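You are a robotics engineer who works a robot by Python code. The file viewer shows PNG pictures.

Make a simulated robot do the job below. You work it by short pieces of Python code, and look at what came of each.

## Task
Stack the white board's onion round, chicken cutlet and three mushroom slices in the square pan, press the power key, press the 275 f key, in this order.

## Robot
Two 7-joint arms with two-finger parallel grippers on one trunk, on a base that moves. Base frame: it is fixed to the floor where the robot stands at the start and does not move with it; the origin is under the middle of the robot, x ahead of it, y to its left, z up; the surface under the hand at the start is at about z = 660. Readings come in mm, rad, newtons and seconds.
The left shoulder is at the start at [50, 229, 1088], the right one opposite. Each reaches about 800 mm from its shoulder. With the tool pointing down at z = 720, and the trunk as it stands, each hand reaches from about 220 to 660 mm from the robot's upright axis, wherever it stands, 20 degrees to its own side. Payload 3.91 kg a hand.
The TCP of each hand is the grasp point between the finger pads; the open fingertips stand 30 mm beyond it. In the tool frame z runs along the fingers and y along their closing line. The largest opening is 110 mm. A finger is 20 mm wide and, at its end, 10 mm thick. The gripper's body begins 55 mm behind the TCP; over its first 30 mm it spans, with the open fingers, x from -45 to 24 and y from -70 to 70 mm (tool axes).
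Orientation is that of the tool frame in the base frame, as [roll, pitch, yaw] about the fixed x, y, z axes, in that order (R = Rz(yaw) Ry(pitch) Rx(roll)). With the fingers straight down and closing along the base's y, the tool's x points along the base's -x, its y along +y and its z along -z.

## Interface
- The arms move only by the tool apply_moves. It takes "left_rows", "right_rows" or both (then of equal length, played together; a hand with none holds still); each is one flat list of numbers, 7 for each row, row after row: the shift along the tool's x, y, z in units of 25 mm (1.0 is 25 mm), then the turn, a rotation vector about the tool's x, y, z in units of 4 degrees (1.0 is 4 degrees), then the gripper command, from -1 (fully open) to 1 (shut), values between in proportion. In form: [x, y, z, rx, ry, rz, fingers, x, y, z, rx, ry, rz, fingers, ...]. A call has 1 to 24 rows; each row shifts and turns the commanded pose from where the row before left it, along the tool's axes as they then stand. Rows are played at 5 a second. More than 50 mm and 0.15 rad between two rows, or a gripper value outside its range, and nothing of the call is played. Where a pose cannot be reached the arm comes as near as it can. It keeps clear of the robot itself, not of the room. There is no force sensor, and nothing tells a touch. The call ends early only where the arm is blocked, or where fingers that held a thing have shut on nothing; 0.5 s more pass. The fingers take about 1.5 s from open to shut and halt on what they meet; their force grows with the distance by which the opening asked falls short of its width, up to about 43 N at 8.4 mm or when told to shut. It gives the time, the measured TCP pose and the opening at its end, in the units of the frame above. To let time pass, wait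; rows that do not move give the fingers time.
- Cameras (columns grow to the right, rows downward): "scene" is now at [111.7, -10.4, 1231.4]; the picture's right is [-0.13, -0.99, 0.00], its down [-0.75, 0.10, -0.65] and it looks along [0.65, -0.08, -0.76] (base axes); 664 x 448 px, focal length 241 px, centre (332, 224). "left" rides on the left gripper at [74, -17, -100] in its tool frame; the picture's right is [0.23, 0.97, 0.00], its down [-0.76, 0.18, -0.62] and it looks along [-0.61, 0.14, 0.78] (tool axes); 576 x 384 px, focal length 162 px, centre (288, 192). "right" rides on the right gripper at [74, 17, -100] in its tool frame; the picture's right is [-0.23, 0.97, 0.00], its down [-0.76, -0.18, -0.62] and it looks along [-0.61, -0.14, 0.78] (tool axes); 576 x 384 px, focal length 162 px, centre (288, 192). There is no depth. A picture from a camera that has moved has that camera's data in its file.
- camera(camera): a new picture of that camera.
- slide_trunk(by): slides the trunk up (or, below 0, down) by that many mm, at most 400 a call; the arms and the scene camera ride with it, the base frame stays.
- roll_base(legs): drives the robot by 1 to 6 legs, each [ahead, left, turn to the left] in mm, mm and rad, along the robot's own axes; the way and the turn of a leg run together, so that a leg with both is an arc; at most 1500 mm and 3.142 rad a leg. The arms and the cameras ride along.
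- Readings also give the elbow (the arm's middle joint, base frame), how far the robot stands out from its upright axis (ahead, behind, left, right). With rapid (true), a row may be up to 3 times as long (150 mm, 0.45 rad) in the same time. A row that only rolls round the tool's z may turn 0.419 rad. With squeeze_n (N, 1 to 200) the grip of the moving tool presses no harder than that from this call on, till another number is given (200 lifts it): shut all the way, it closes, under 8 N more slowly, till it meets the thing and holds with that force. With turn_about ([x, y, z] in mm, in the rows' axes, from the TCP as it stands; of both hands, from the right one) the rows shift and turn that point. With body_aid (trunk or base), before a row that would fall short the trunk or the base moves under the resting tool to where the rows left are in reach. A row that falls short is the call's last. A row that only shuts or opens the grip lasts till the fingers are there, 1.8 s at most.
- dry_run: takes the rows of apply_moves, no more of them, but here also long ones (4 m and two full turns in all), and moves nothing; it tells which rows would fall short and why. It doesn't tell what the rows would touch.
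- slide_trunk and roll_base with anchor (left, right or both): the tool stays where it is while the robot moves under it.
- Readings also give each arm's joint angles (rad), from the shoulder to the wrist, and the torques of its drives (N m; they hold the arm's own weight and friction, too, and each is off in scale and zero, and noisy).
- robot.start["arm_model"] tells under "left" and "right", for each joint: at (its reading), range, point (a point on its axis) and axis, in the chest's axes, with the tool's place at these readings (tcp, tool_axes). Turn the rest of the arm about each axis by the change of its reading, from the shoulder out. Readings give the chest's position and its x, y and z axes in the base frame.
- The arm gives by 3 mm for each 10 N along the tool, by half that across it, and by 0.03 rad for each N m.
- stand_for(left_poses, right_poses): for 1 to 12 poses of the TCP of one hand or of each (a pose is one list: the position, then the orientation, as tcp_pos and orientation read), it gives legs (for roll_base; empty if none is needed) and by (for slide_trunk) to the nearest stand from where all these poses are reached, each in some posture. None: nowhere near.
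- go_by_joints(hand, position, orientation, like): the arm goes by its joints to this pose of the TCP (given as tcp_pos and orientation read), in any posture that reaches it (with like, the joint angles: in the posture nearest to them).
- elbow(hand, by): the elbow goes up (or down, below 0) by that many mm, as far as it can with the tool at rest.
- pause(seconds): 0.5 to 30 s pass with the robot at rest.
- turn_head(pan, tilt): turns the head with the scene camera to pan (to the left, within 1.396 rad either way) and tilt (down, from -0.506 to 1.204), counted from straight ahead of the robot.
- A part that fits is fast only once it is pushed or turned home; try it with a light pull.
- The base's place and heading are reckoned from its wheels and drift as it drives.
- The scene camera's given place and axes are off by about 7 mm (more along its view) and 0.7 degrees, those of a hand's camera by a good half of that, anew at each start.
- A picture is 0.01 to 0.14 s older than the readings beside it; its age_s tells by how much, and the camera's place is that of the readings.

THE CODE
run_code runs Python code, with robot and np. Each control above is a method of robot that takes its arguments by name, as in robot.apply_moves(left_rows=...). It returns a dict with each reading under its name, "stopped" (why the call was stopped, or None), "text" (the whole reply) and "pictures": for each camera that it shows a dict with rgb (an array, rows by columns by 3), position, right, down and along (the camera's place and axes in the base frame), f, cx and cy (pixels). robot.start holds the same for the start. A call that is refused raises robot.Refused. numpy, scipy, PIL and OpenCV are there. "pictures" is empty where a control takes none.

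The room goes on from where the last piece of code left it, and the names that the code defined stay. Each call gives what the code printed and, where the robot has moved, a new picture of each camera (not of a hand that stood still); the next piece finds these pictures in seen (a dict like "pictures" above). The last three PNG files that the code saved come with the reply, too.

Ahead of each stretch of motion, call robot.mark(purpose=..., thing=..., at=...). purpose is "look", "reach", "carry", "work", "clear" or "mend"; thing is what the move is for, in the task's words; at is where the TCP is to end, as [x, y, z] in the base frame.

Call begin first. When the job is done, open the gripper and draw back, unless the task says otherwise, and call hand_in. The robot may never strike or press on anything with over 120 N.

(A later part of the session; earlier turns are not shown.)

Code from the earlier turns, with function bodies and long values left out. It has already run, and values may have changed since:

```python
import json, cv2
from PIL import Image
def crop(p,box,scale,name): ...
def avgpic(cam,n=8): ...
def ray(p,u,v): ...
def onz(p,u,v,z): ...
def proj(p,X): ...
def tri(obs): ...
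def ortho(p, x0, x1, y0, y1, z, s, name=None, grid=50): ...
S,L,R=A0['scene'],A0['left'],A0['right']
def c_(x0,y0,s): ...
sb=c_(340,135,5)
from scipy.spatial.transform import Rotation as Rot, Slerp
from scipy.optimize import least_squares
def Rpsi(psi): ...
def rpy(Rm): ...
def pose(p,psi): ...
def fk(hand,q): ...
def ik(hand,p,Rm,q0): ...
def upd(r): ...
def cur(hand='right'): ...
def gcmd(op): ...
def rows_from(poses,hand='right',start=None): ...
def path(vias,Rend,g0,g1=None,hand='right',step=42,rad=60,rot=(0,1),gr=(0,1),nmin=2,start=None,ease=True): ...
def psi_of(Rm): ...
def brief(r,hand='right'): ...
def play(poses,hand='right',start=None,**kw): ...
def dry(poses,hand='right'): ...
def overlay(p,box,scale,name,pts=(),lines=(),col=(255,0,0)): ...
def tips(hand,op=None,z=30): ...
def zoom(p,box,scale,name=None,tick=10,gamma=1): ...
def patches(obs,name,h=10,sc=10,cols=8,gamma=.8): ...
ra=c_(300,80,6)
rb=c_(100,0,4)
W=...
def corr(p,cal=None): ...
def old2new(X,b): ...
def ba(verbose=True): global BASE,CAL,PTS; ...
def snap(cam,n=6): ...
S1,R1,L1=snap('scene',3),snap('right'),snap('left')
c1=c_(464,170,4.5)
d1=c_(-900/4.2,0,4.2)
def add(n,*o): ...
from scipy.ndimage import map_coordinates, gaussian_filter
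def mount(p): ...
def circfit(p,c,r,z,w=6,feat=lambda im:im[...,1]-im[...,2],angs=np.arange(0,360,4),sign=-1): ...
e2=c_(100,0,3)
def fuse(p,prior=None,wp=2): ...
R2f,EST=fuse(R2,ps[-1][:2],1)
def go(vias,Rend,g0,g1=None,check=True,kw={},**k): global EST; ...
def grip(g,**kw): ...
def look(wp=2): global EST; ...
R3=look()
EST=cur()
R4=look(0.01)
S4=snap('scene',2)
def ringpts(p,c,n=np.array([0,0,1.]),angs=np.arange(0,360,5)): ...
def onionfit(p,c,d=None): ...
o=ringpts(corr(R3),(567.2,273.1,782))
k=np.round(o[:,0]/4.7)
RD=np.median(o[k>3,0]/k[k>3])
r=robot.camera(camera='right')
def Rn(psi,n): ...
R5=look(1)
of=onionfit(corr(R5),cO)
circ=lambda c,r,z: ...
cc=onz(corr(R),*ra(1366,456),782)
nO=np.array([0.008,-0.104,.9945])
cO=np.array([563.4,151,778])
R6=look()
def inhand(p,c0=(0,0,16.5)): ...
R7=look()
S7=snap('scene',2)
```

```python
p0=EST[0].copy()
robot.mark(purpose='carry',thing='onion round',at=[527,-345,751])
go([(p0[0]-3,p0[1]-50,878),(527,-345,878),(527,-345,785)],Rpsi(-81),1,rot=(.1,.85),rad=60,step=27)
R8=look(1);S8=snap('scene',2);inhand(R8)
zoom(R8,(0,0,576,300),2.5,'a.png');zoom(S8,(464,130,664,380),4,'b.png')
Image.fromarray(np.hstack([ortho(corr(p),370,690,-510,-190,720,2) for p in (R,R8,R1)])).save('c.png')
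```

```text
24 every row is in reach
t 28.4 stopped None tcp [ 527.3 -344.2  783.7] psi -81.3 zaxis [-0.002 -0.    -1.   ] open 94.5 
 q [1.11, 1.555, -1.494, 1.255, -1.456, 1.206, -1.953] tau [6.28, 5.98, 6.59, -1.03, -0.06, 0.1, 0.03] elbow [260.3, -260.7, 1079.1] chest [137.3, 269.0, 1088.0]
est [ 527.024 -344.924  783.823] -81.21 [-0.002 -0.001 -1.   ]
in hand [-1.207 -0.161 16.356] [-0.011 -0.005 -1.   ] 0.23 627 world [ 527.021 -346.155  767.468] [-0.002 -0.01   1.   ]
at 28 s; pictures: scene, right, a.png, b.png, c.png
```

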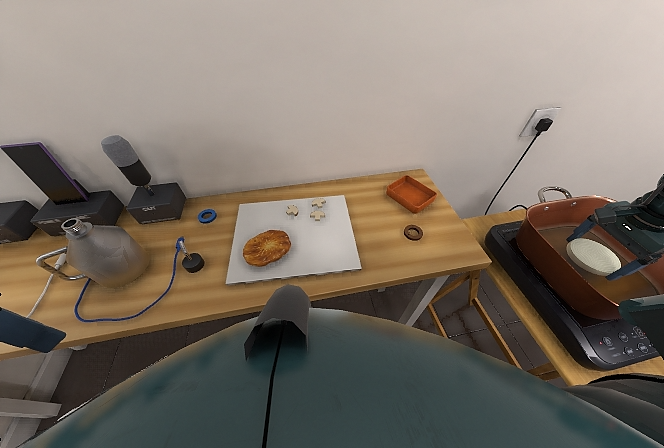

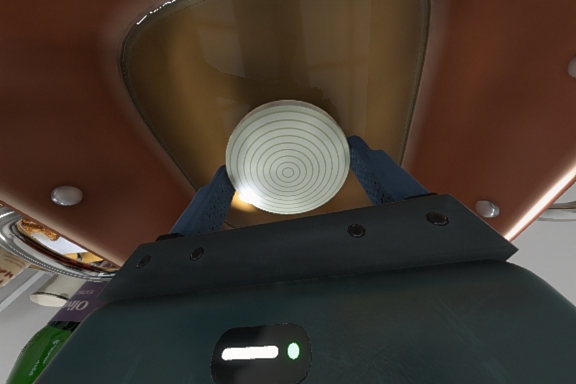

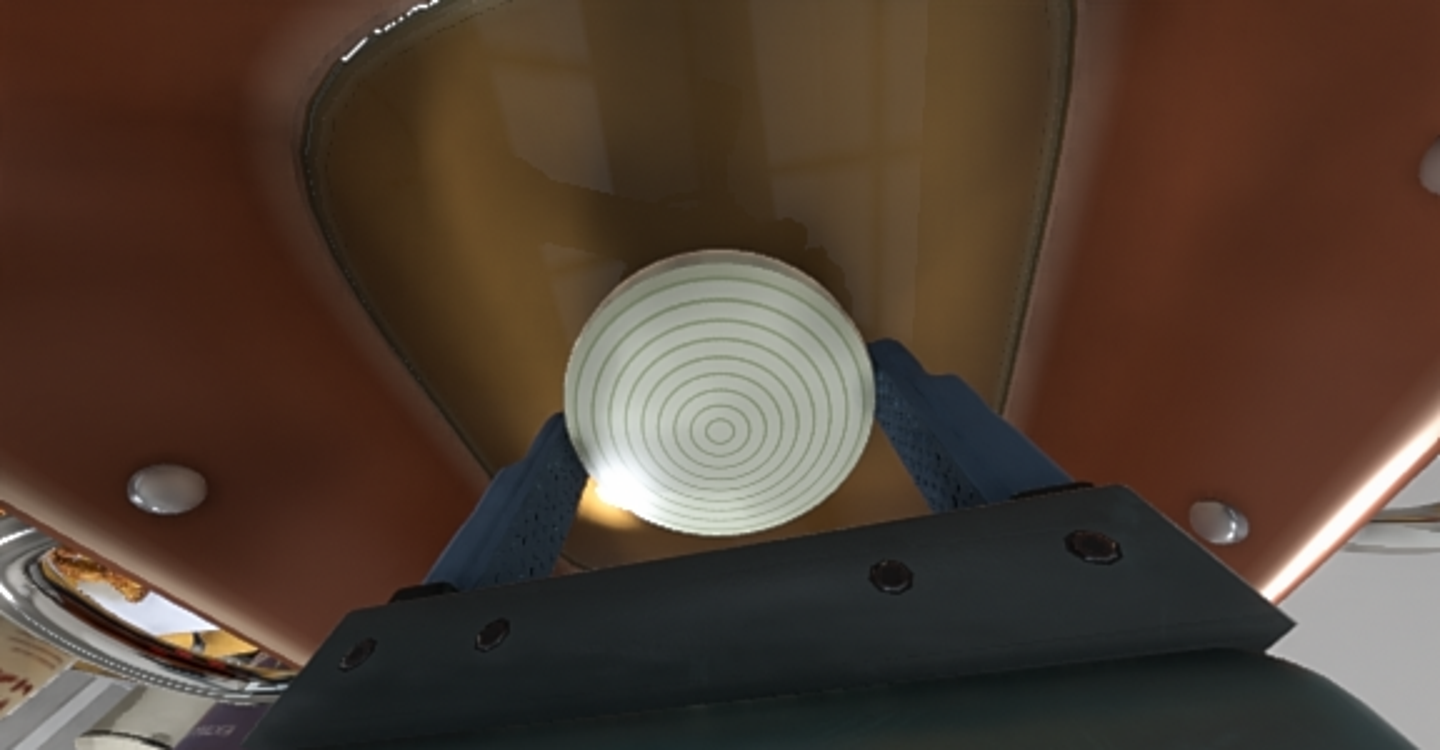

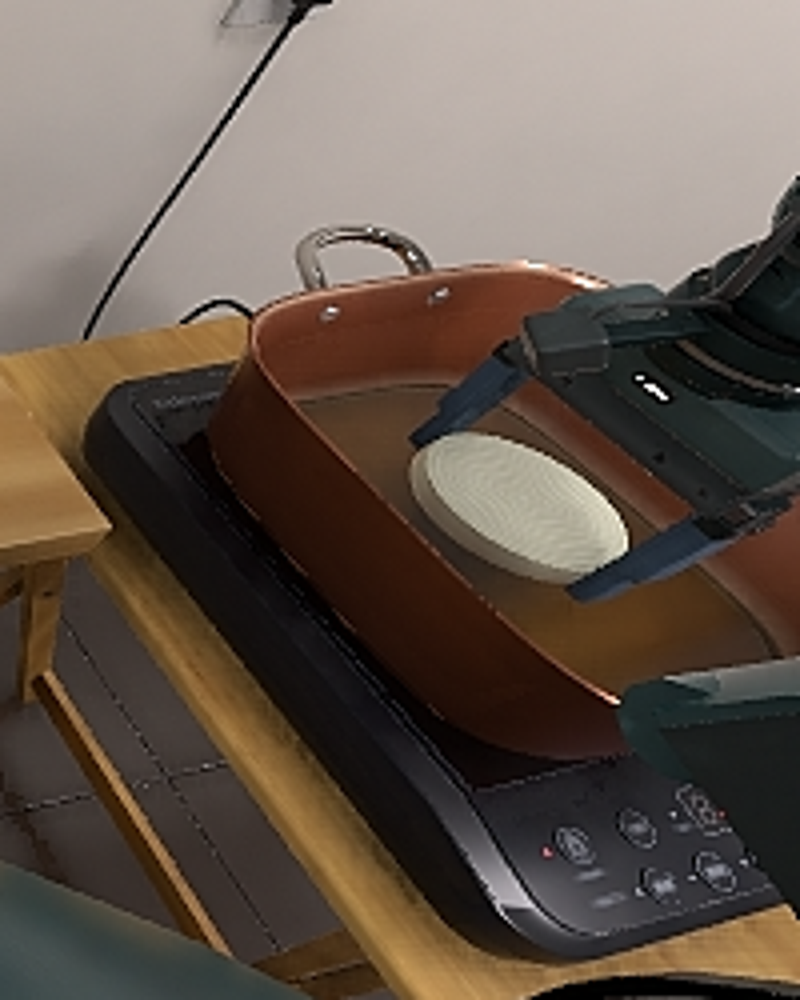

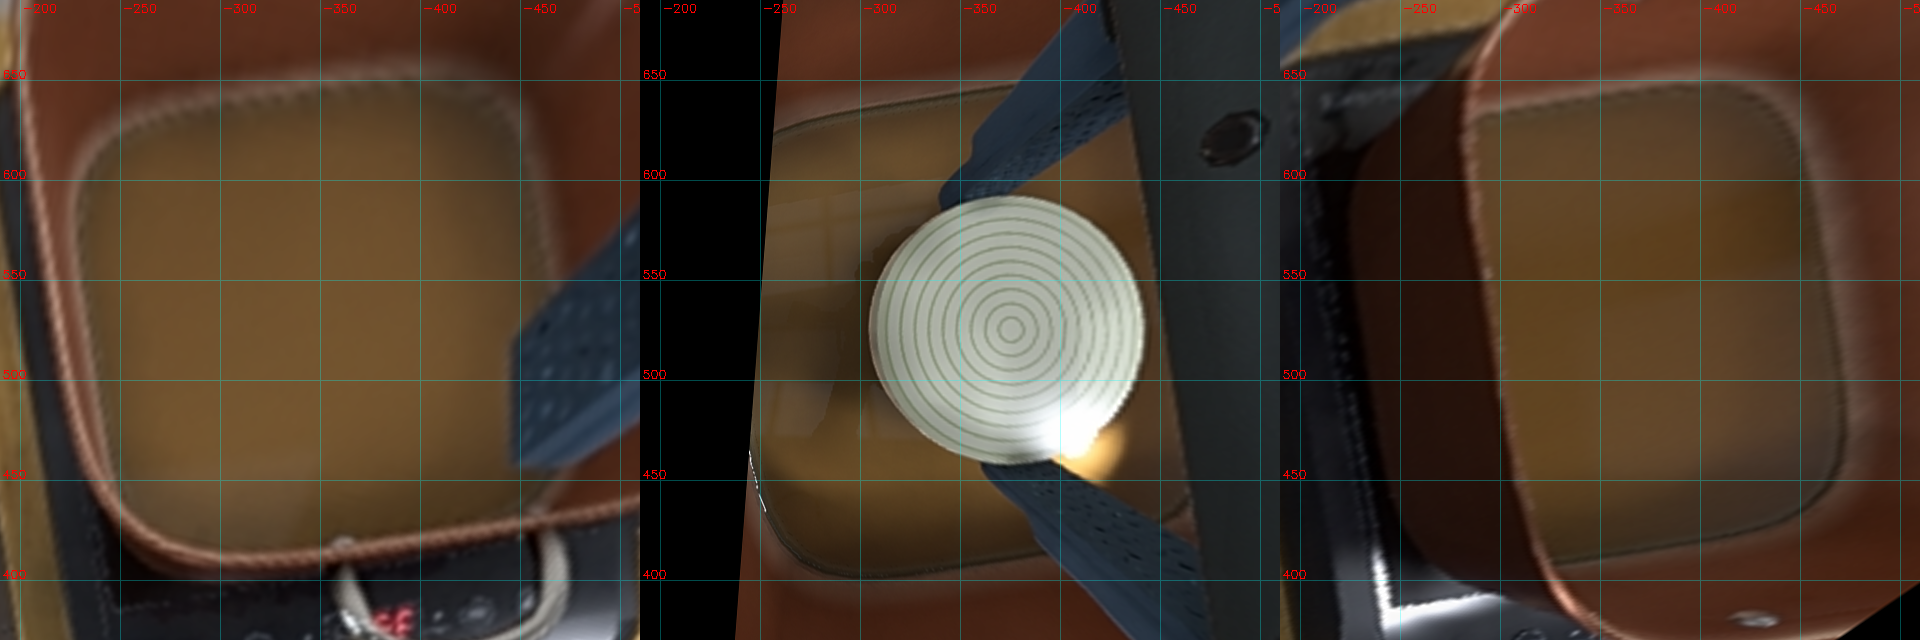

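```python
add('rivet3',(R8,167/2.5,490/2.5));add('rivet2',(R8,1219/2.5,523/2.5))
add('plateNL',(S1,*c1(538,711)),(R1,*d1(1368,248)),(S,*sb(360,652)),(R,*rb(740,488)))
ba(False)
for n in('rivet','rivet2','rivet3','plateNL','power','k2','k3','k4','k5'): print(n,PTS[n])
patches([(n,p,u,v) for n in('plateNL',) for p,u,v in W[n]],'a.png',cols=4,gamma=.5,sc=14)
ex=np.array([np.cos(np.radians(9)),np.sin(np.radians(9)),0]);ey=np.array([-ex[1],ex[0],0])
def edge(p,z,sg,off):
    rr=np.arange(100,130,.1);F=gaussian_filter(p['rgb'][...,0],.4);v=0
    for o in off:
        X=np.array([527,-345,z])+np.outer(sg*rr,ex)+o*ey;uv=proj(p,X)-.5;v=v+map_coordinates(F,[uv[:,1],uv[:,0]],order=3)
    return rr[np.argmax(np.gradient(v))]
for z in (720,723,726): print(z,[(round(edge(corr(p),z,1,range(0,40,2)),1),round(edge(corr(p),z,-1,range(0,30,2)),1)) for p in (R8,R1)])
```

```text
scene [ 2.99  4.95 -1.66 -0.06  0.14  0.25] [0.73 0.86 0.61 0.1  0.08 0.06]
left [-3.38 -0.85 -1.84 -0.09 -0.26 -0.33] [0.26 0.39 0.56 0.11 0.09 0.09]
right [ 0.06  2.66 14.78 -0.    0.16  0.3 ] [0.22 0.35 0.52 0.09 0.06 0.07]
base [ 2.348  1.653 -0.19 ] screws [ 22.874  45.977  25.233 -62.953] rms 0.4294278604049726
[('rivet3', 'right', 1, array([-1.1,  0.4])), ('plateNL', 'scene', 1, array([-2. , -0.4])), ('T1right', 'right', 0, array([ 1.1, -0.6])), ('T2right', 'right', 0, array([1.2, 1. ])), ('T4right', 'right', 0, array([-0.6,  1.2])), ('s3left', 'scene', 0, array([-0.8, -1.1])), ('s2left', 'scene', 0, array([-0.5, -1.2])), ('s1left', 'scene', 0, array([-0.4, -1.2])), ('T2right', 'scene', 0, array([-0.6, -1.3])), ('T3right', 'scene', 0, array([ 1.5, -0.5])), ('T4left', 'scene', 0, array([ 0.2, -1.3]))]
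rivet [ 648.016 -288.818  795.221]
rivet2 [ 661.23  -368.208  795.987]
rivet3 [ 390.373 -333.724  796.572]
plateNL [ 384.56  -248.302  718.646]
power [ 358.393 -284.041  714.559]
k2 [ 364.817 -321.875  713.925]
k3 [ 339.916 -317.618  708.646]
k4 [ 345.328 -349.209  708.814]
k5 [ 350.961 -379.95   709.802]
720 [(np.float64(114.5), np.float64(121.0)), (np.float64(112.5), np.float64(117.4))]
723 [(np.float64(112.6), np.float64(118.4)), (np.float64(111.5), np.float64(116.7))]
726 [(np.float64(110.7), np.float64(115.7)), (np.float64(110.5), np.float64(116.0))]
at 28 s; pictures: a.png
```

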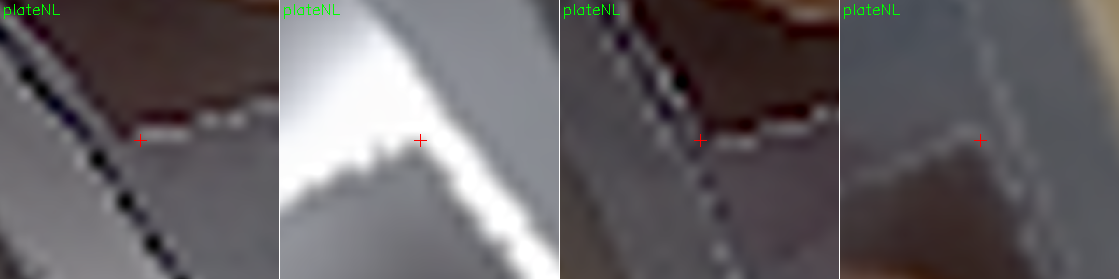

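```python
W['plateNL'][0]=(S1,W['plateNL'][0][1]-1.3,W['plateNL'][0][2])
go([(525,-345,753.3)],Rpsi(-81),1,step=9)
R9=look();inhand(R9)
robot.mark(purpose='clear',thing='onion round',at=[525,-345,870])
grip(-1)
R10=look();inhand(R10);S10=snap('scene',2)
def cutmask(p,z,box=(490,640,325,475),s_=4):
    im=ortho(p,*box,z,s_,grid=0).astype(float);m=((im[...,0]-im[...,2])/(im[...,0]+im[...,2]+1)>0.33).astype(np.uint8)
    c=max(cv2.findContours(m,cv2.RETR_EXTERNAL,cv2.CHAIN_APPROX_NONE)[0],key=cv2.contourArea);M=cv2.moments(c)
    f=lambda c:np.stack([box[1]-(c[...,1]+.5)/s_,box[3]-(c[...,0]+.5)/s_],-1)
    return f(c[:,0,:].astype(float)),f(np.array([M['m10']/M['m00'],M['m01']/M['m00']]))
for p in (S10,R1,L):
  for z in(776,782):
    P,c=cutmask(corr(p),z);print(p['cam'],z,c,[(a,round(float(np.ptp(P@[np.cos(np.radians(a)),np.sin(np.radians(a))])),1)) for a in range(10,55,5)])
Image.fromarray(np.hstack([ortho(corr(p),500,640,330,470,779,4,grid=10) for p in (S10,R1,R2f)])).save('a.png')
zoom(S10,(464,170,664,380),4,'b.png');
```

```text
4 every row is in reach
t 29.6 stopped None tcp [ 522.9 -344.7  755.9] psi -80.8 zaxis [-0.001 -0.    -1.   ] open 94.5 
 q [1.058, 1.529, -1.527, 1.227, -1.424, 1.124, -1.976] tau [5.13, 6.65, 5.6, -1.16, -0.01, 0.05, 0.03] elbow [265.2, -259.8, 1071.1] chest [136.4, 269.4, 1087.2]
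est [ 523.836 -344.939  754.557] -80.9 [-0. -0. -1.]
in hand [-0.997 -0.114 16.112] [-0.011 -0.005 -1.   ] 0.23 626 world [ 523.878 -345.947  738.445] [-0.003 -0.012  1.   ]
t 30.1 stopped None tcp [ 522.8 -344.7  755.9] psi -80.8 zaxis [-0.001 -0.    -1.   ] open 109.8 
 q [1.058, 1.529, -1.527, 1.227, -1.424, 1.124, -1.976] tau [5.48, 6.75, 5.77, -0.96, -0.04, 0.03, 0.03] elbow [265.2, -259.8, 1071.1] chest [136.4, 269.4, 1087.1]
est [ 523.218 -344.914  755.188] -80.85 [-0.    -0.001 -1.   ]
in hand [-0.865 -0.017 17.258] [-0.002 -0.009 -1.   ] 0.23 628 world [ 523.334 -345.779  737.931] [-0.009 -0.003  1.   ]
scene 776 [569.996 401.933] [(10, 98.0), (15, 96.2), (20, 93.8), (25, 90.9), (30, 90.1), (35, 90.7), (40, 91.3), (45, 92.6), (50, 94.3)]
scene 782 [565.677 400.122] [(10, 96.7), (15, 94.8), (20, 92.5), (25, 89.5), (30, 88.8), (35, 89.3), (40, 89.9), (45, 91.4), (50, 93.2)]
right 776 [568.086 401.698] [(10, 93.7), (15, 92.2), (20, 90.1), (25, 88.1), (30, 88.5), (35, 89.5), (40, 90.1), (45, 92.5), (50, 95.9)]
right 782 [565.751 395.963] [(10, 92.0), (15, 90.4), (20, 88.6), (25, 86.6), (30, 87.0), (35, 88.0), (40, 88.6), (45, 90.9), (50, 94.2)]
left 776 [572.247 404.171] [(10, 95.1), (15, 93.6), (20, 91.6), (25, 89.4), (30, 89.6), (35, 90.8), (40, 91.7), (45, 93.9), (50, 97.3)]
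left 782 [569.246 398.573] [(10, 93.5), (15, 92.0), (20, 90.0), (25, 87.9), (30, 88.0), (35, 89.2), (40, 90.2), (45, 92.3), (50, 95.6)]
at 30 s; pictures: scene, right, a.png, b.png
```

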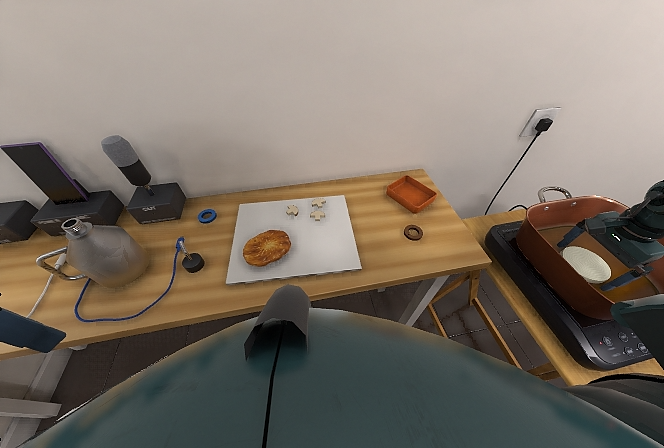

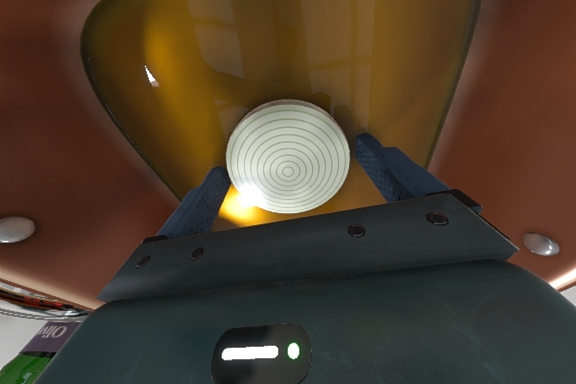

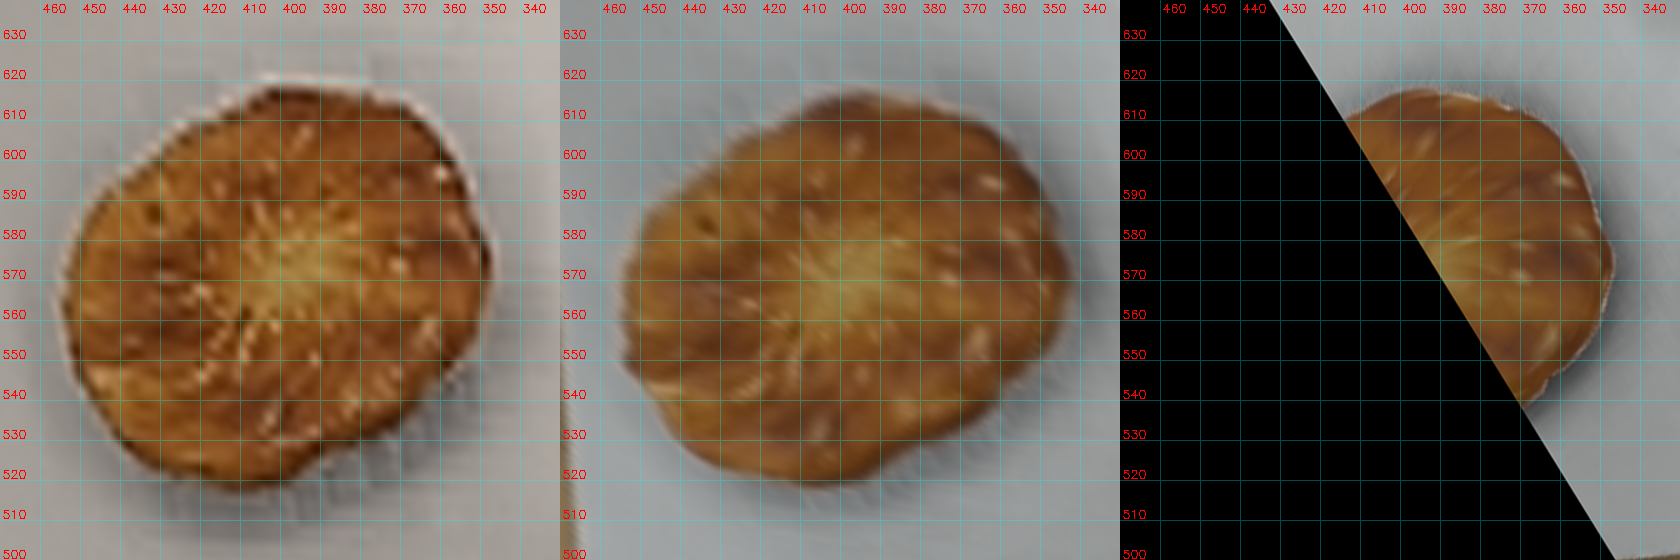

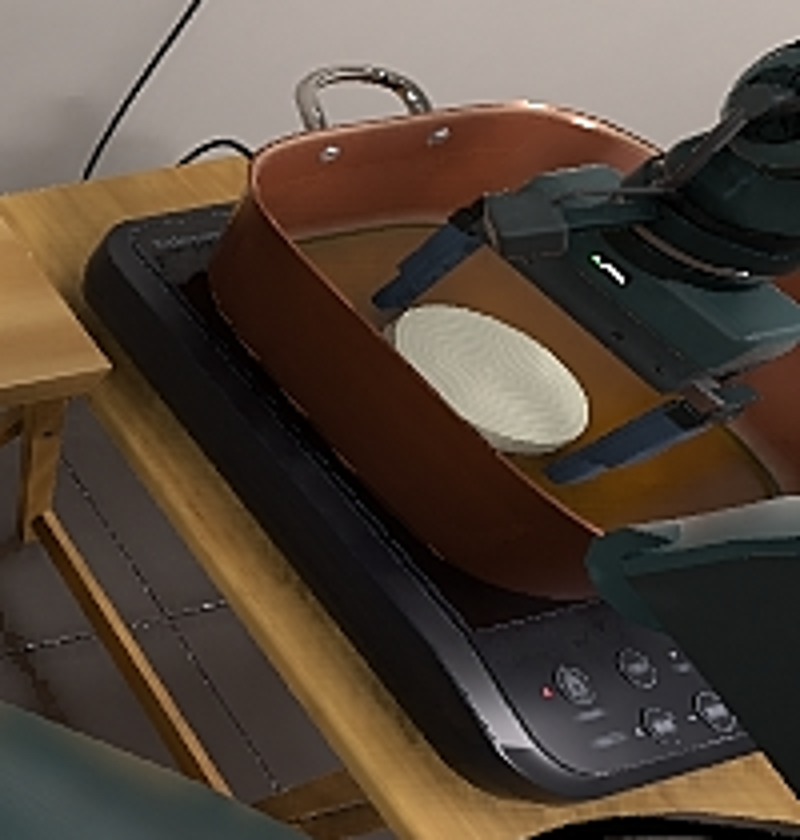

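```python
p0=EST[0].copy()
robot.mark(purpose='reach',thing='chicken cutlet',at=[569,400,799])
go([(p0[0],p0[1],880),(569,400,880),(569,400,838)],Rpsi(-63),-1,rot=(.15,.85),rad=60,step=45)
R11=look(1);S11=snap('scene',2)
zoom(R11,(100,0,576,260),3,'a.png')
for z in(776,782):
    P,c=cutmask(corr(R11),z);print(z,c,[(a,round(float(np.ptp(P@[np.cos(np.radians(a)),np.sin(np.radians(a))])),1)) for a in range(10,55,5)])
Image.fromarray(np.hstack([ortho(corr(p),500,640,330,470,779,5,grid=10) for p in (S10,R11)])).save('b.png')
```

```text
22 every row is in reach
t 34.9 stopped None tcp [571.  399.5 837.1] psi -63.3 zaxis [ 0.002  0.001 -1.   ] open 109.8 
 q [1.346, -0.042, -1.48, 1.297, -1.817, 1.602, -0.621] tau [13.16, -0.79, 6.52, 1.73, -0.05, -0.09, 0.07] elbow [505.2, 106.0, 1023.6] chest [137.3, 270.0, 1088.3]
est [570.058 399.546 837.297] -63.22 [ 0.001  0.    -1.   ]
776 [569.4   400.844] [(10, 94.1), (15, 91.4), (20, 88.5), (25, 85.7), (30, 84.8), (35, 84.8), (40, 86.1), (45, 88.4), (50, 91.4)]
782 [568.793 403.284] [(10, 90.3), (15, 87.8), (20, 85.0), (25, 82.3), (30, 81.4), (35, 81.5), (40, 82.7), (45, 85.0), (50, 87.8)]
at 35 s; pictures: scene, right, a.png, b.png
```

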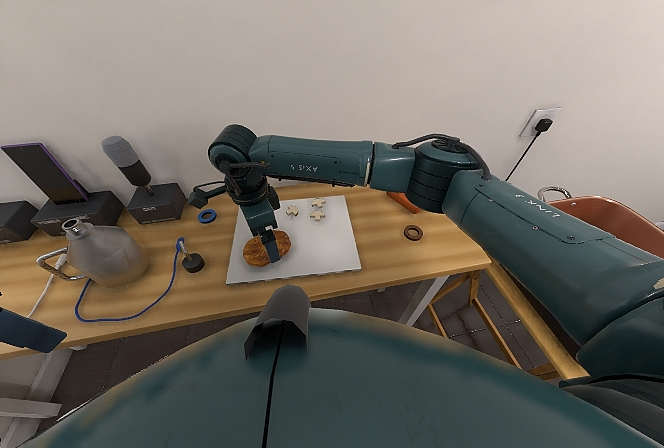

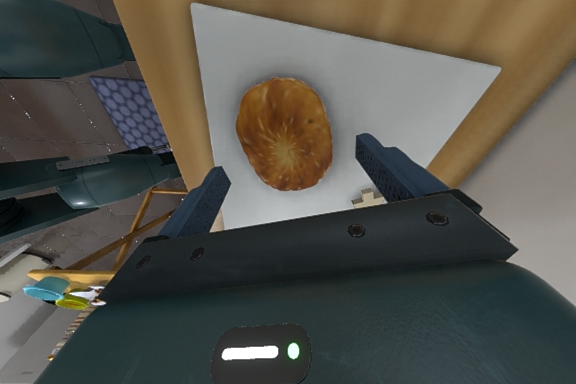

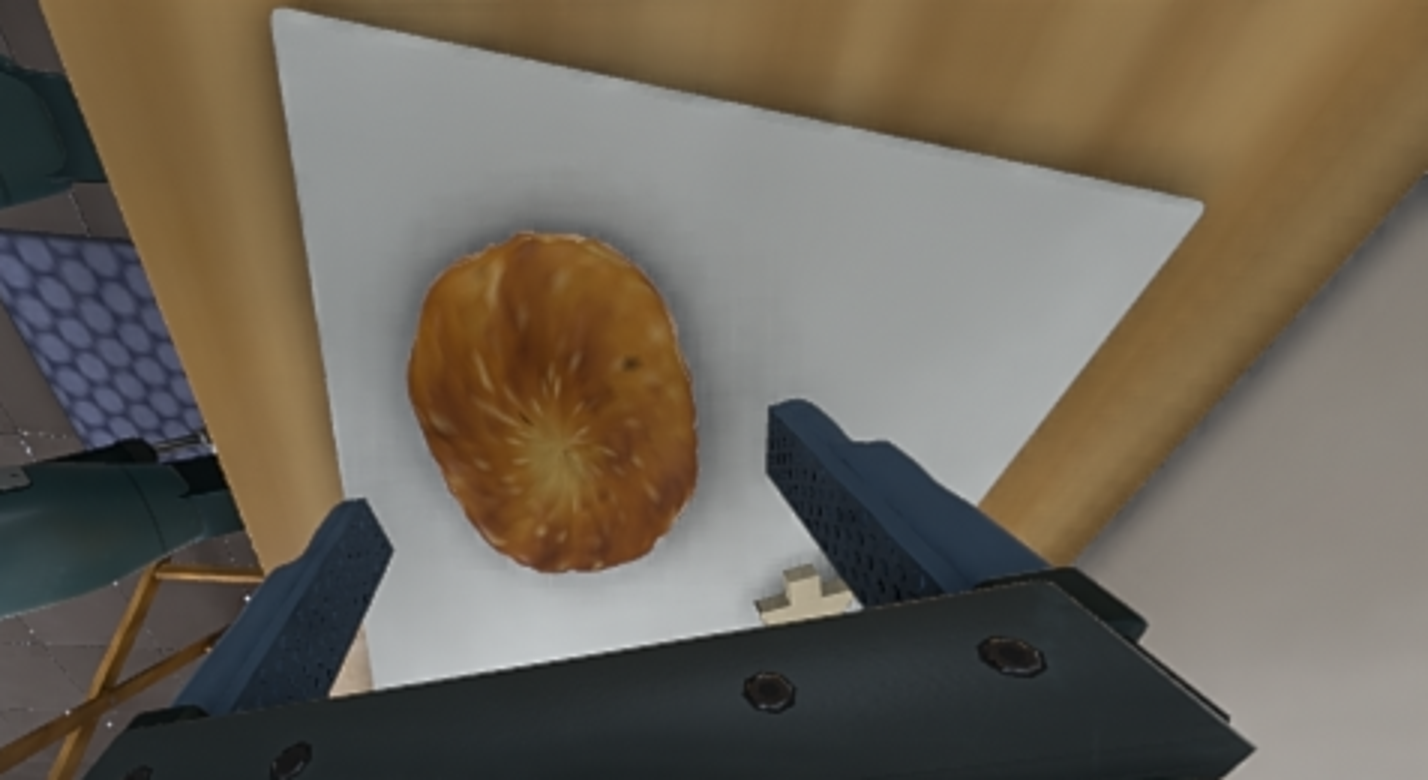

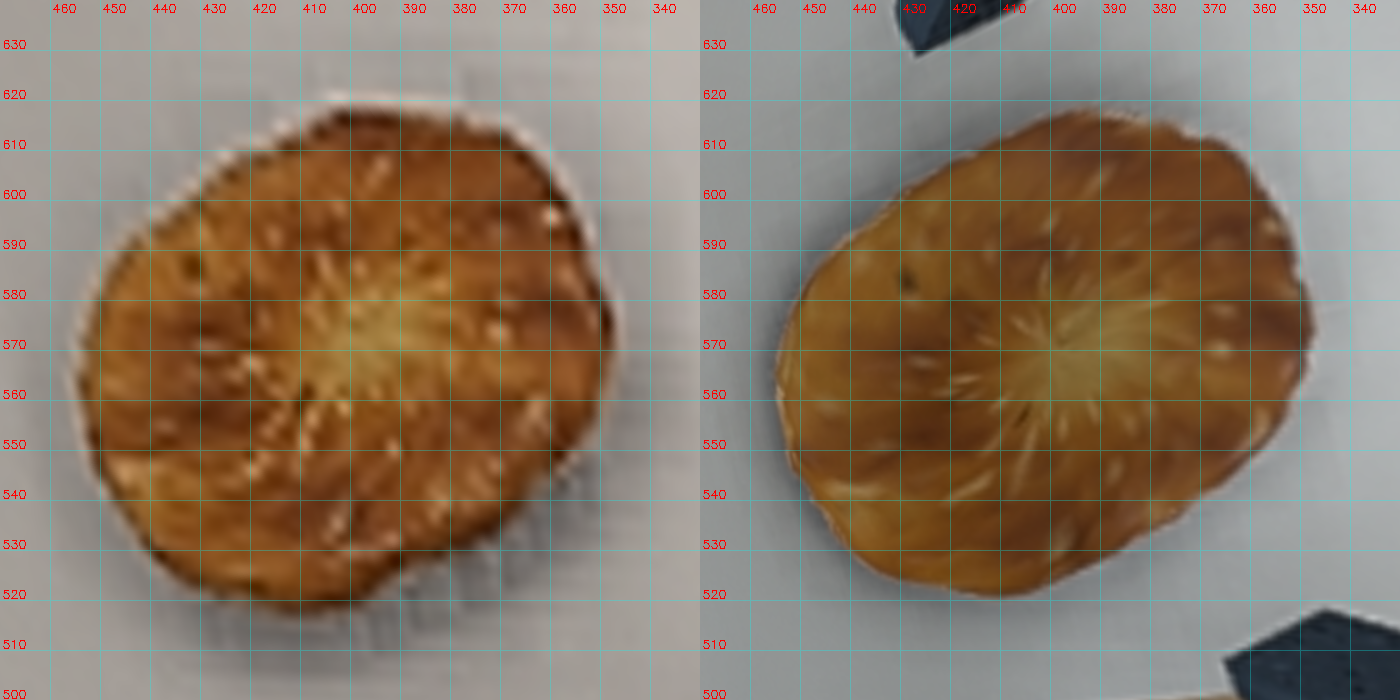

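```python
add('bNL',(R11,*e2(273,9)));add('bFL',(R11,*e2(1206,204)));add('spot',(R11,*e2(631,363)))
ba(False)
for n in('bNR','bFR','bNL','bFL','spot'): print(n,PTS[n])
ZB=np.mean([PTS[n][2] for n in('bNR','bNL','bFL')]);print(ZB);assert 765<ZB<770
go([(569.3,401,ZB+31.8)],Rpsi(-60),-1,step=16,rot=(0,.5))
grip(1)
R12=look()
robot.mark(purpose='carry',thing='chicken cutlet',at=[524,-346,770])
go([EST[0]+[0,0,20]],Rpsi(-60),1,step=10)
R13=look();S13=snap('scene',2)
Image.fromarray(np.hstack([zoom(R12,(170,50,420,240),3.5),zoom(R13,(170,50,420,240),3.5)])).save('a.png');zoom(S13,(210,190,320,280),9,'b.png');
```

```text
scene [ 2.59  4.89 -1.66 -0.07  0.19  0.26] [0.65 0.82 0.59 0.09 0.06 0.06]
left [-3.32 -0.82 -1.71 -0.09 -0.31 -0.3 ] [0.25 0.38 0.55 0.09 0.07 0.08]
right [ 0.15  2.7  14.88  0.01  0.11  0.33] [0.21 0.34 0.5  0.08 0.05 0.06]
base [ 2.576  1.596 -0.184] screws [ 22.802  45.955  25.224 -62.902] rms 0.4106821726930063
[('T1right', 'right', 0, array([ 1.1, -0.6])), ('T2right', 'right', 0, array([1.2, 1. ])), ('T4right', 'right', 0, array([-0.5,  1.2])), ('T1left', 'left', 0, array([ 0.7, -1. ])), ('s3left', 'scene', 0, array([-0.7, -1.1])), ('s2left', 'scene', 0, array([-0.4, -1.2])), ('s1left', 'scene', 0, array([-0.4, -1.1])), ('T2right', 'scene', 0, array([-0.6, -1.3])), ('T3right', 'scene', 0, array([ 1.5, -0.5])), ('T4left', 'scene', 0, array([ 0.2, -1.3]))]
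bNR [511.418 191.066 765.606]
bFR [749.659 211.996 764.227]
bNL [486.393 477.778 767.135]
bFL [722.619 499.474 765.817]
spot [582.724 429.558 782.748]
766.1862395530421
3 every row is in reach
t 35.8 stopped None tcp [568.9 400.8 799.9] psi -59.9 zaxis [-0.001  0.001 -1.   ] open 109.7 
 q [1.293, -0.056, -1.531, 1.255, -1.852, 1.538, -0.695] tau [10.12, -1.9, 4.34, 1.1, -0.02, -0.18, -0.07] elbow [500.0, 110.3, 1003.4] chest [136.8, 269.9, 1088.5]
t 37.3 stopped None tcp [568.7 400.9 799.9] psi -59.7 zaxis [-0.    -0.001 -1.   ] open 73.8 
 q [1.295, -0.056, -1.531, 1.255, -1.85, 1.538, -0.698] tau [10.84, -1.18, 4.01, 1.42, -0.08, -0.26, 0.07] elbow [500.0, 110.3, 1003.4] chest [136.9, 269.9, 1088.3]
est [569.032 401.047 798.694] -59.85 [-0.001 -0.    -1.   ]
3 every row is in reach
t 38.3 stopped None tcp [569.4 401.3 818.8] psi -59.8 zaxis [-0.    -0.001 -1.   ] open 73.6 
 q [1.323, -0.049, -1.511, 1.276, -1.829, 1.566, -0.689] tau [13.77, -2.04, 6.81, 1.45, 0.06, 0.02, -0.04] elbow [503.3, 108.1, 1013.9] chest [137.3, 270.1, 1088.3]
est [569.153 401.19  818.578] -59.88 [-0. -0. -1.]
at 38 s; pictures: scene, right, a.png, b.png
```

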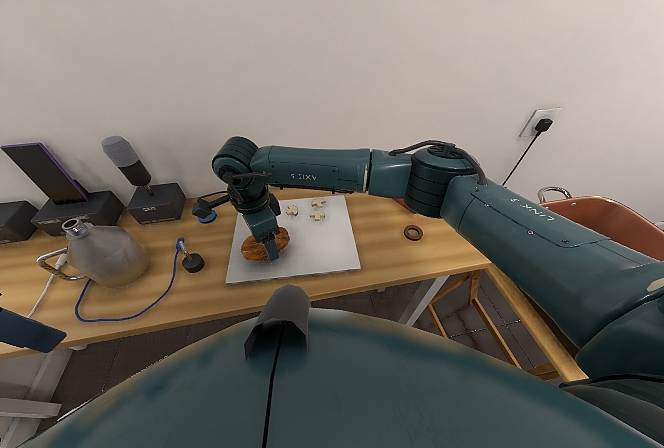

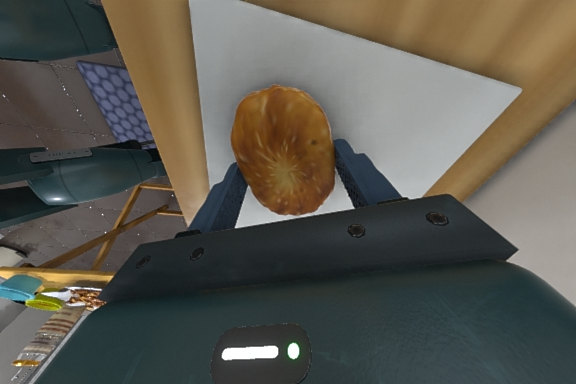

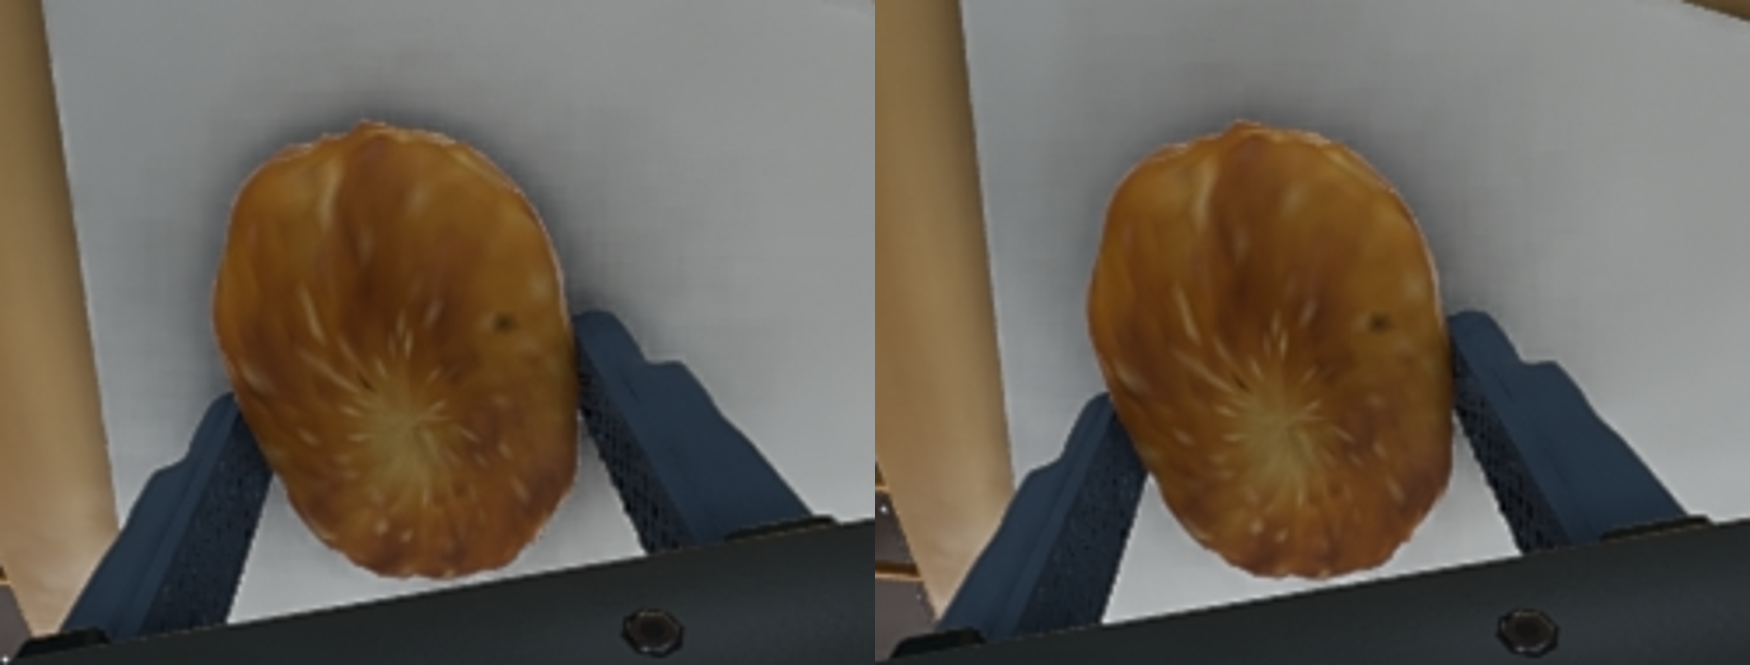

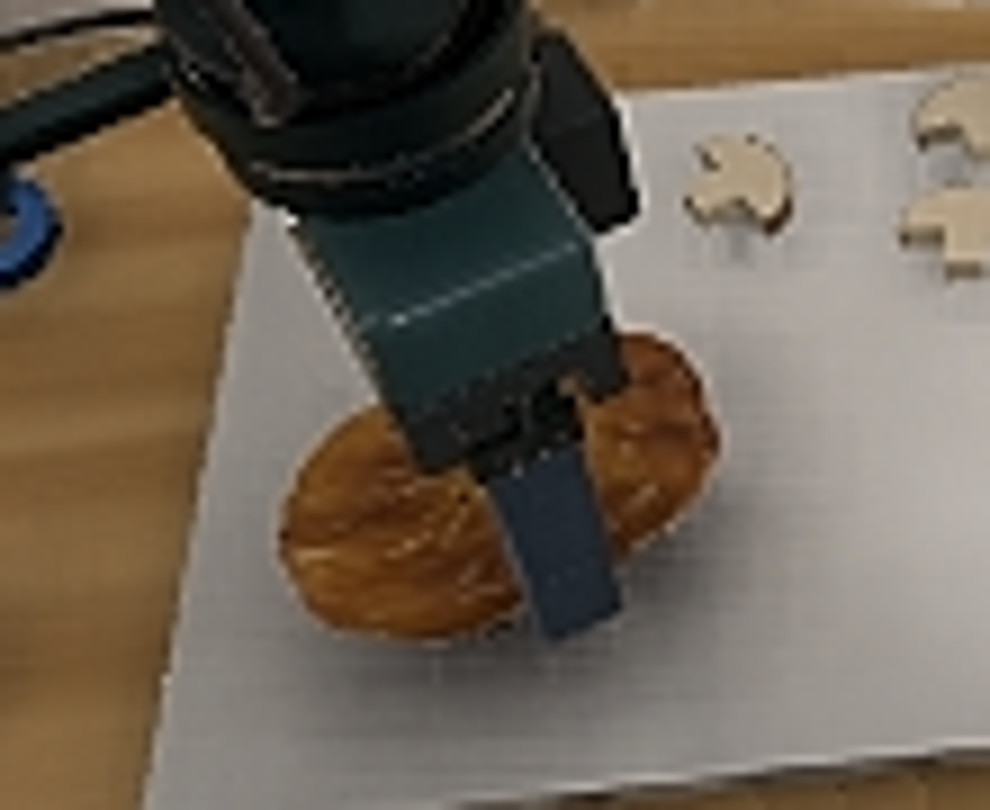

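```python
p0=EST[0].copy()
go([(p0[0]-3,p0[1]-70,880),(523.7,-345.7,880),(523.7,-345.7,776)],Rpsi(-60),1,rad=60,step=30)
R14=look(1);S14=snap('scene',2)
Image.fromarray(np.hstack([zoom(R13,(170,50,420,240),3.5),zoom(R14,(170,50,420,240),3.5)])).save('a.png');zoom(S14,(520,200,664,320),7,'b.png')
im=overlay(corr(R14),(170,50,420,240),4,'c.png',lines=[circ((523.4,-345.8),47.2,737.9)])
```

```text
24 every row is in reach
t 45.2 stopped None tcp [ 524.1 -345.2  776.7] psi -59.7 zaxis [-0.    -0.001 -1.   ] open 73.6 
 q [0.986, 1.56, -1.393, 1.26, -1.447, 1.183, -2.332] tau [5.49, 8.16, 6.5, -0.4, -0.06, 0.05, 0.06] elbow [256.0, -261.2, 1077.7] chest [137.3, 270.0, 1088.0]
est [ 523.433 -345.237  776.707] -59.8 [-0.001 -0.    -1.   ]
at 45 s; pictures: scene, right, a.png, b.png, c.png
```

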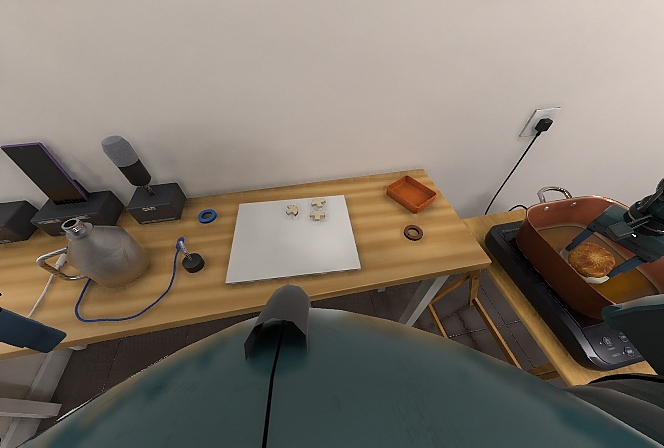

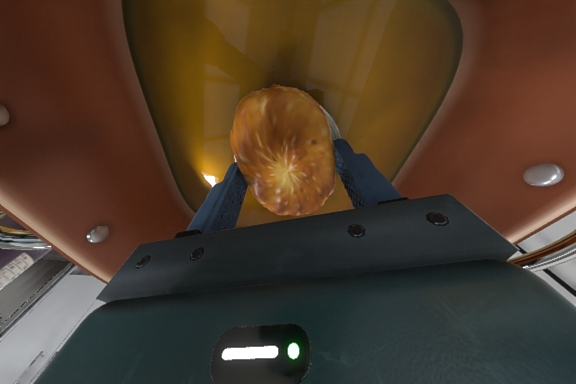

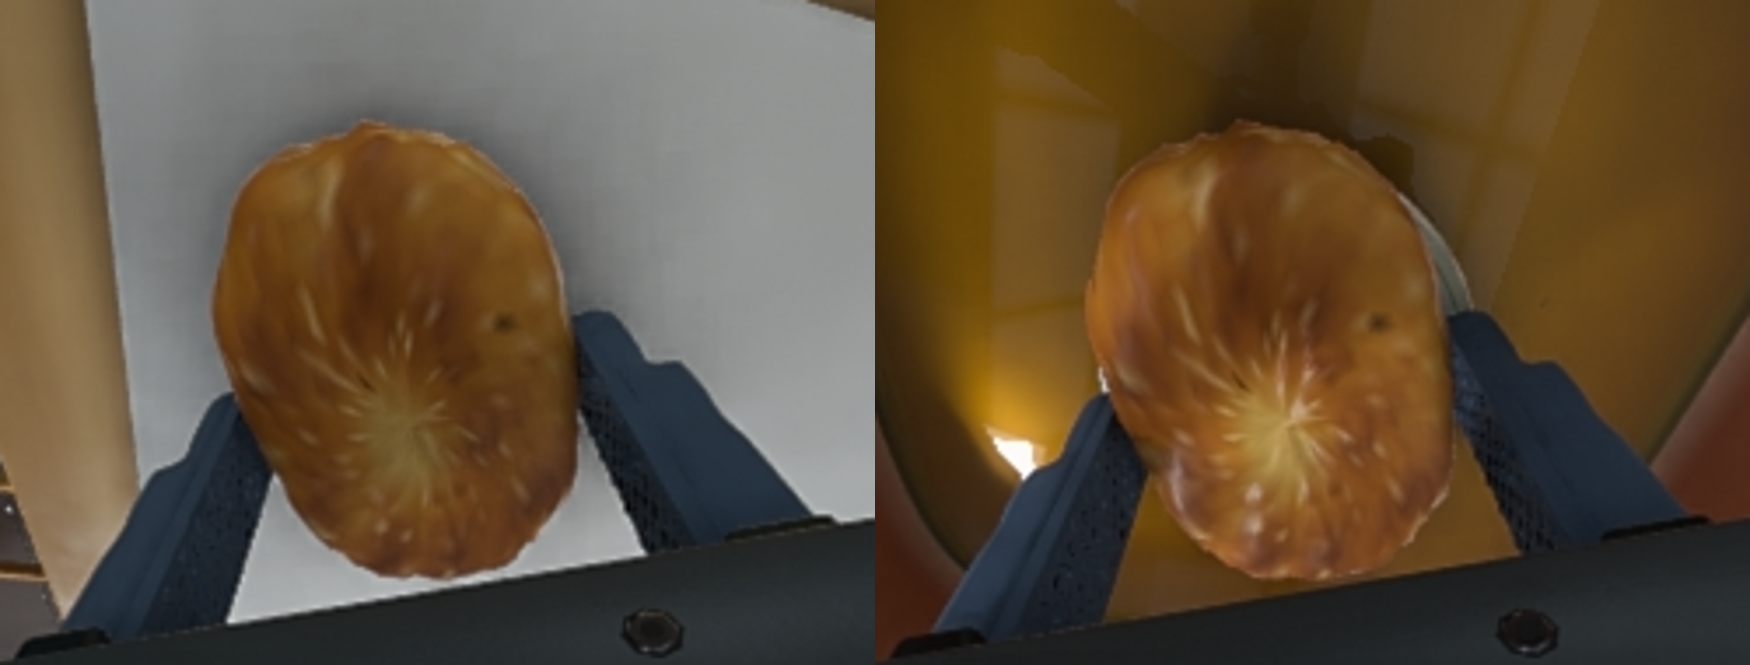

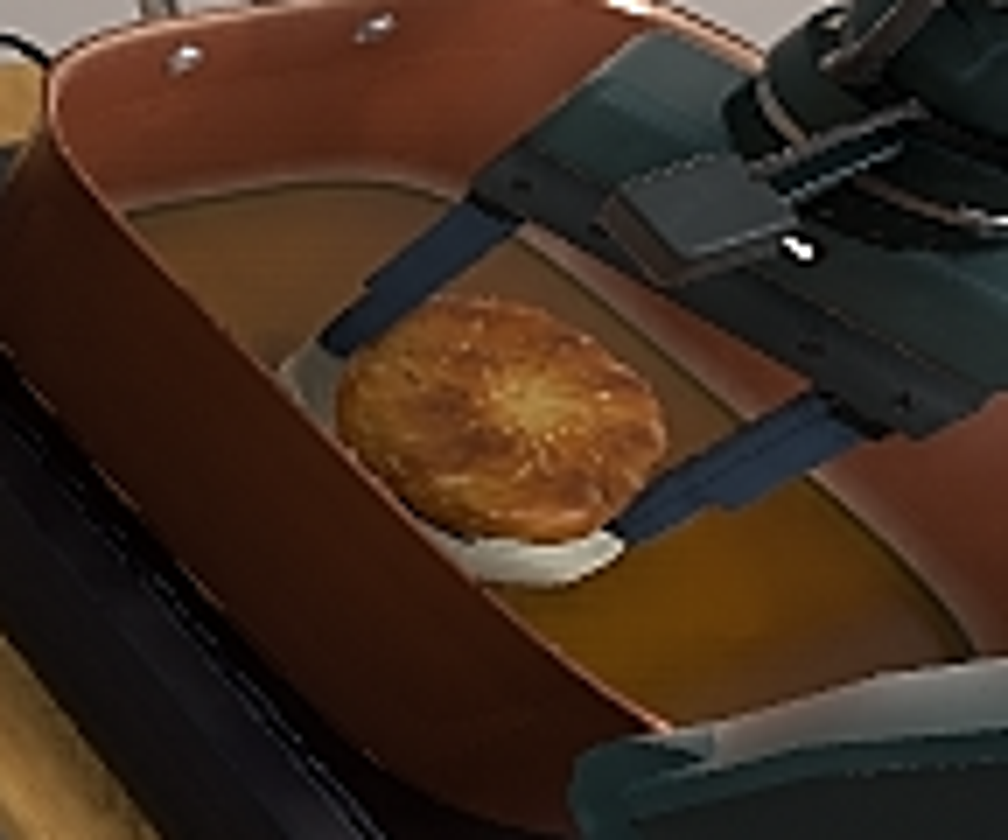

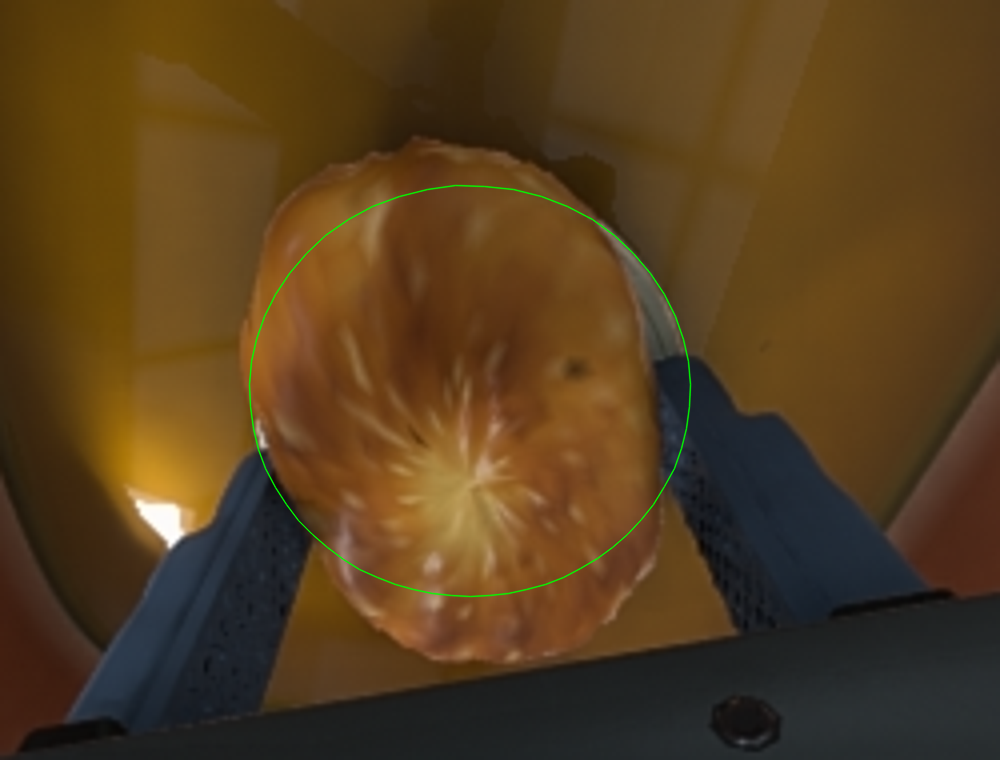

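```python
go([(523.3,-345.7,769.3)],Rpsi(-60),1,step=5)
R15=look()
robot.mark(purpose='clear',thing='chicken cutlet',at=[523,-346,870])
grip(gcmd(102))
R16=look();S16=snap('scene',2)
Image.fromarray(np.hstack([zoom(R15,(170,50,420,240),3.5),zoom(R16,(170,50,420,240),3.5)])).save('a.png');zoom(S16,(520,200,664,320),7,'b.png')
Image.fromarray(np.hstack([ortho(corr(p),630,740,250,390,775,6,grid=10) for p in (R3,S16)])).save('c.png')
```

```text
2 every row is in reach
t 45.9 stopped None tcp [ 522.6 -346.2  769.1] psi -60.3 zaxis [ 0.     0.001 -1.   ] open 73.6 
 q [0.974, 1.546, -1.401, 1.241, -1.438, 1.162, -2.334] tau [5.15, 7.63, 5.69, -0.99, 0.03, -0.03, -0.07] elbow [259.5, -262.2, 1076.1] chest [137.3, 270.1, 1088.0]
est [ 523.093 -346.074  769.196] -60.16 [-0.  0. -1.]
t 46.6 stopped None tcp [ 522.7 -346.3  768.9] psi -60.3 zaxis [ 0.003  0.003 -1.   ] open 101.7 
 q [0.972, 1.548, -1.401, 1.241, -1.435, 1.159, -2.335] tau [4.47, 7.46, 5.13, -0.38, 0.06, -0.01, 0.02] elbow [259.5, -262.2, 1076.1] chest [137.1, 270.2, 1088.0]
est [ 522.826 -346.394  769.334] -60.25 [ 0.001  0.001 -1.   ]
at 47 s; pictures: scene, right, a.png, b.png, c.png
```

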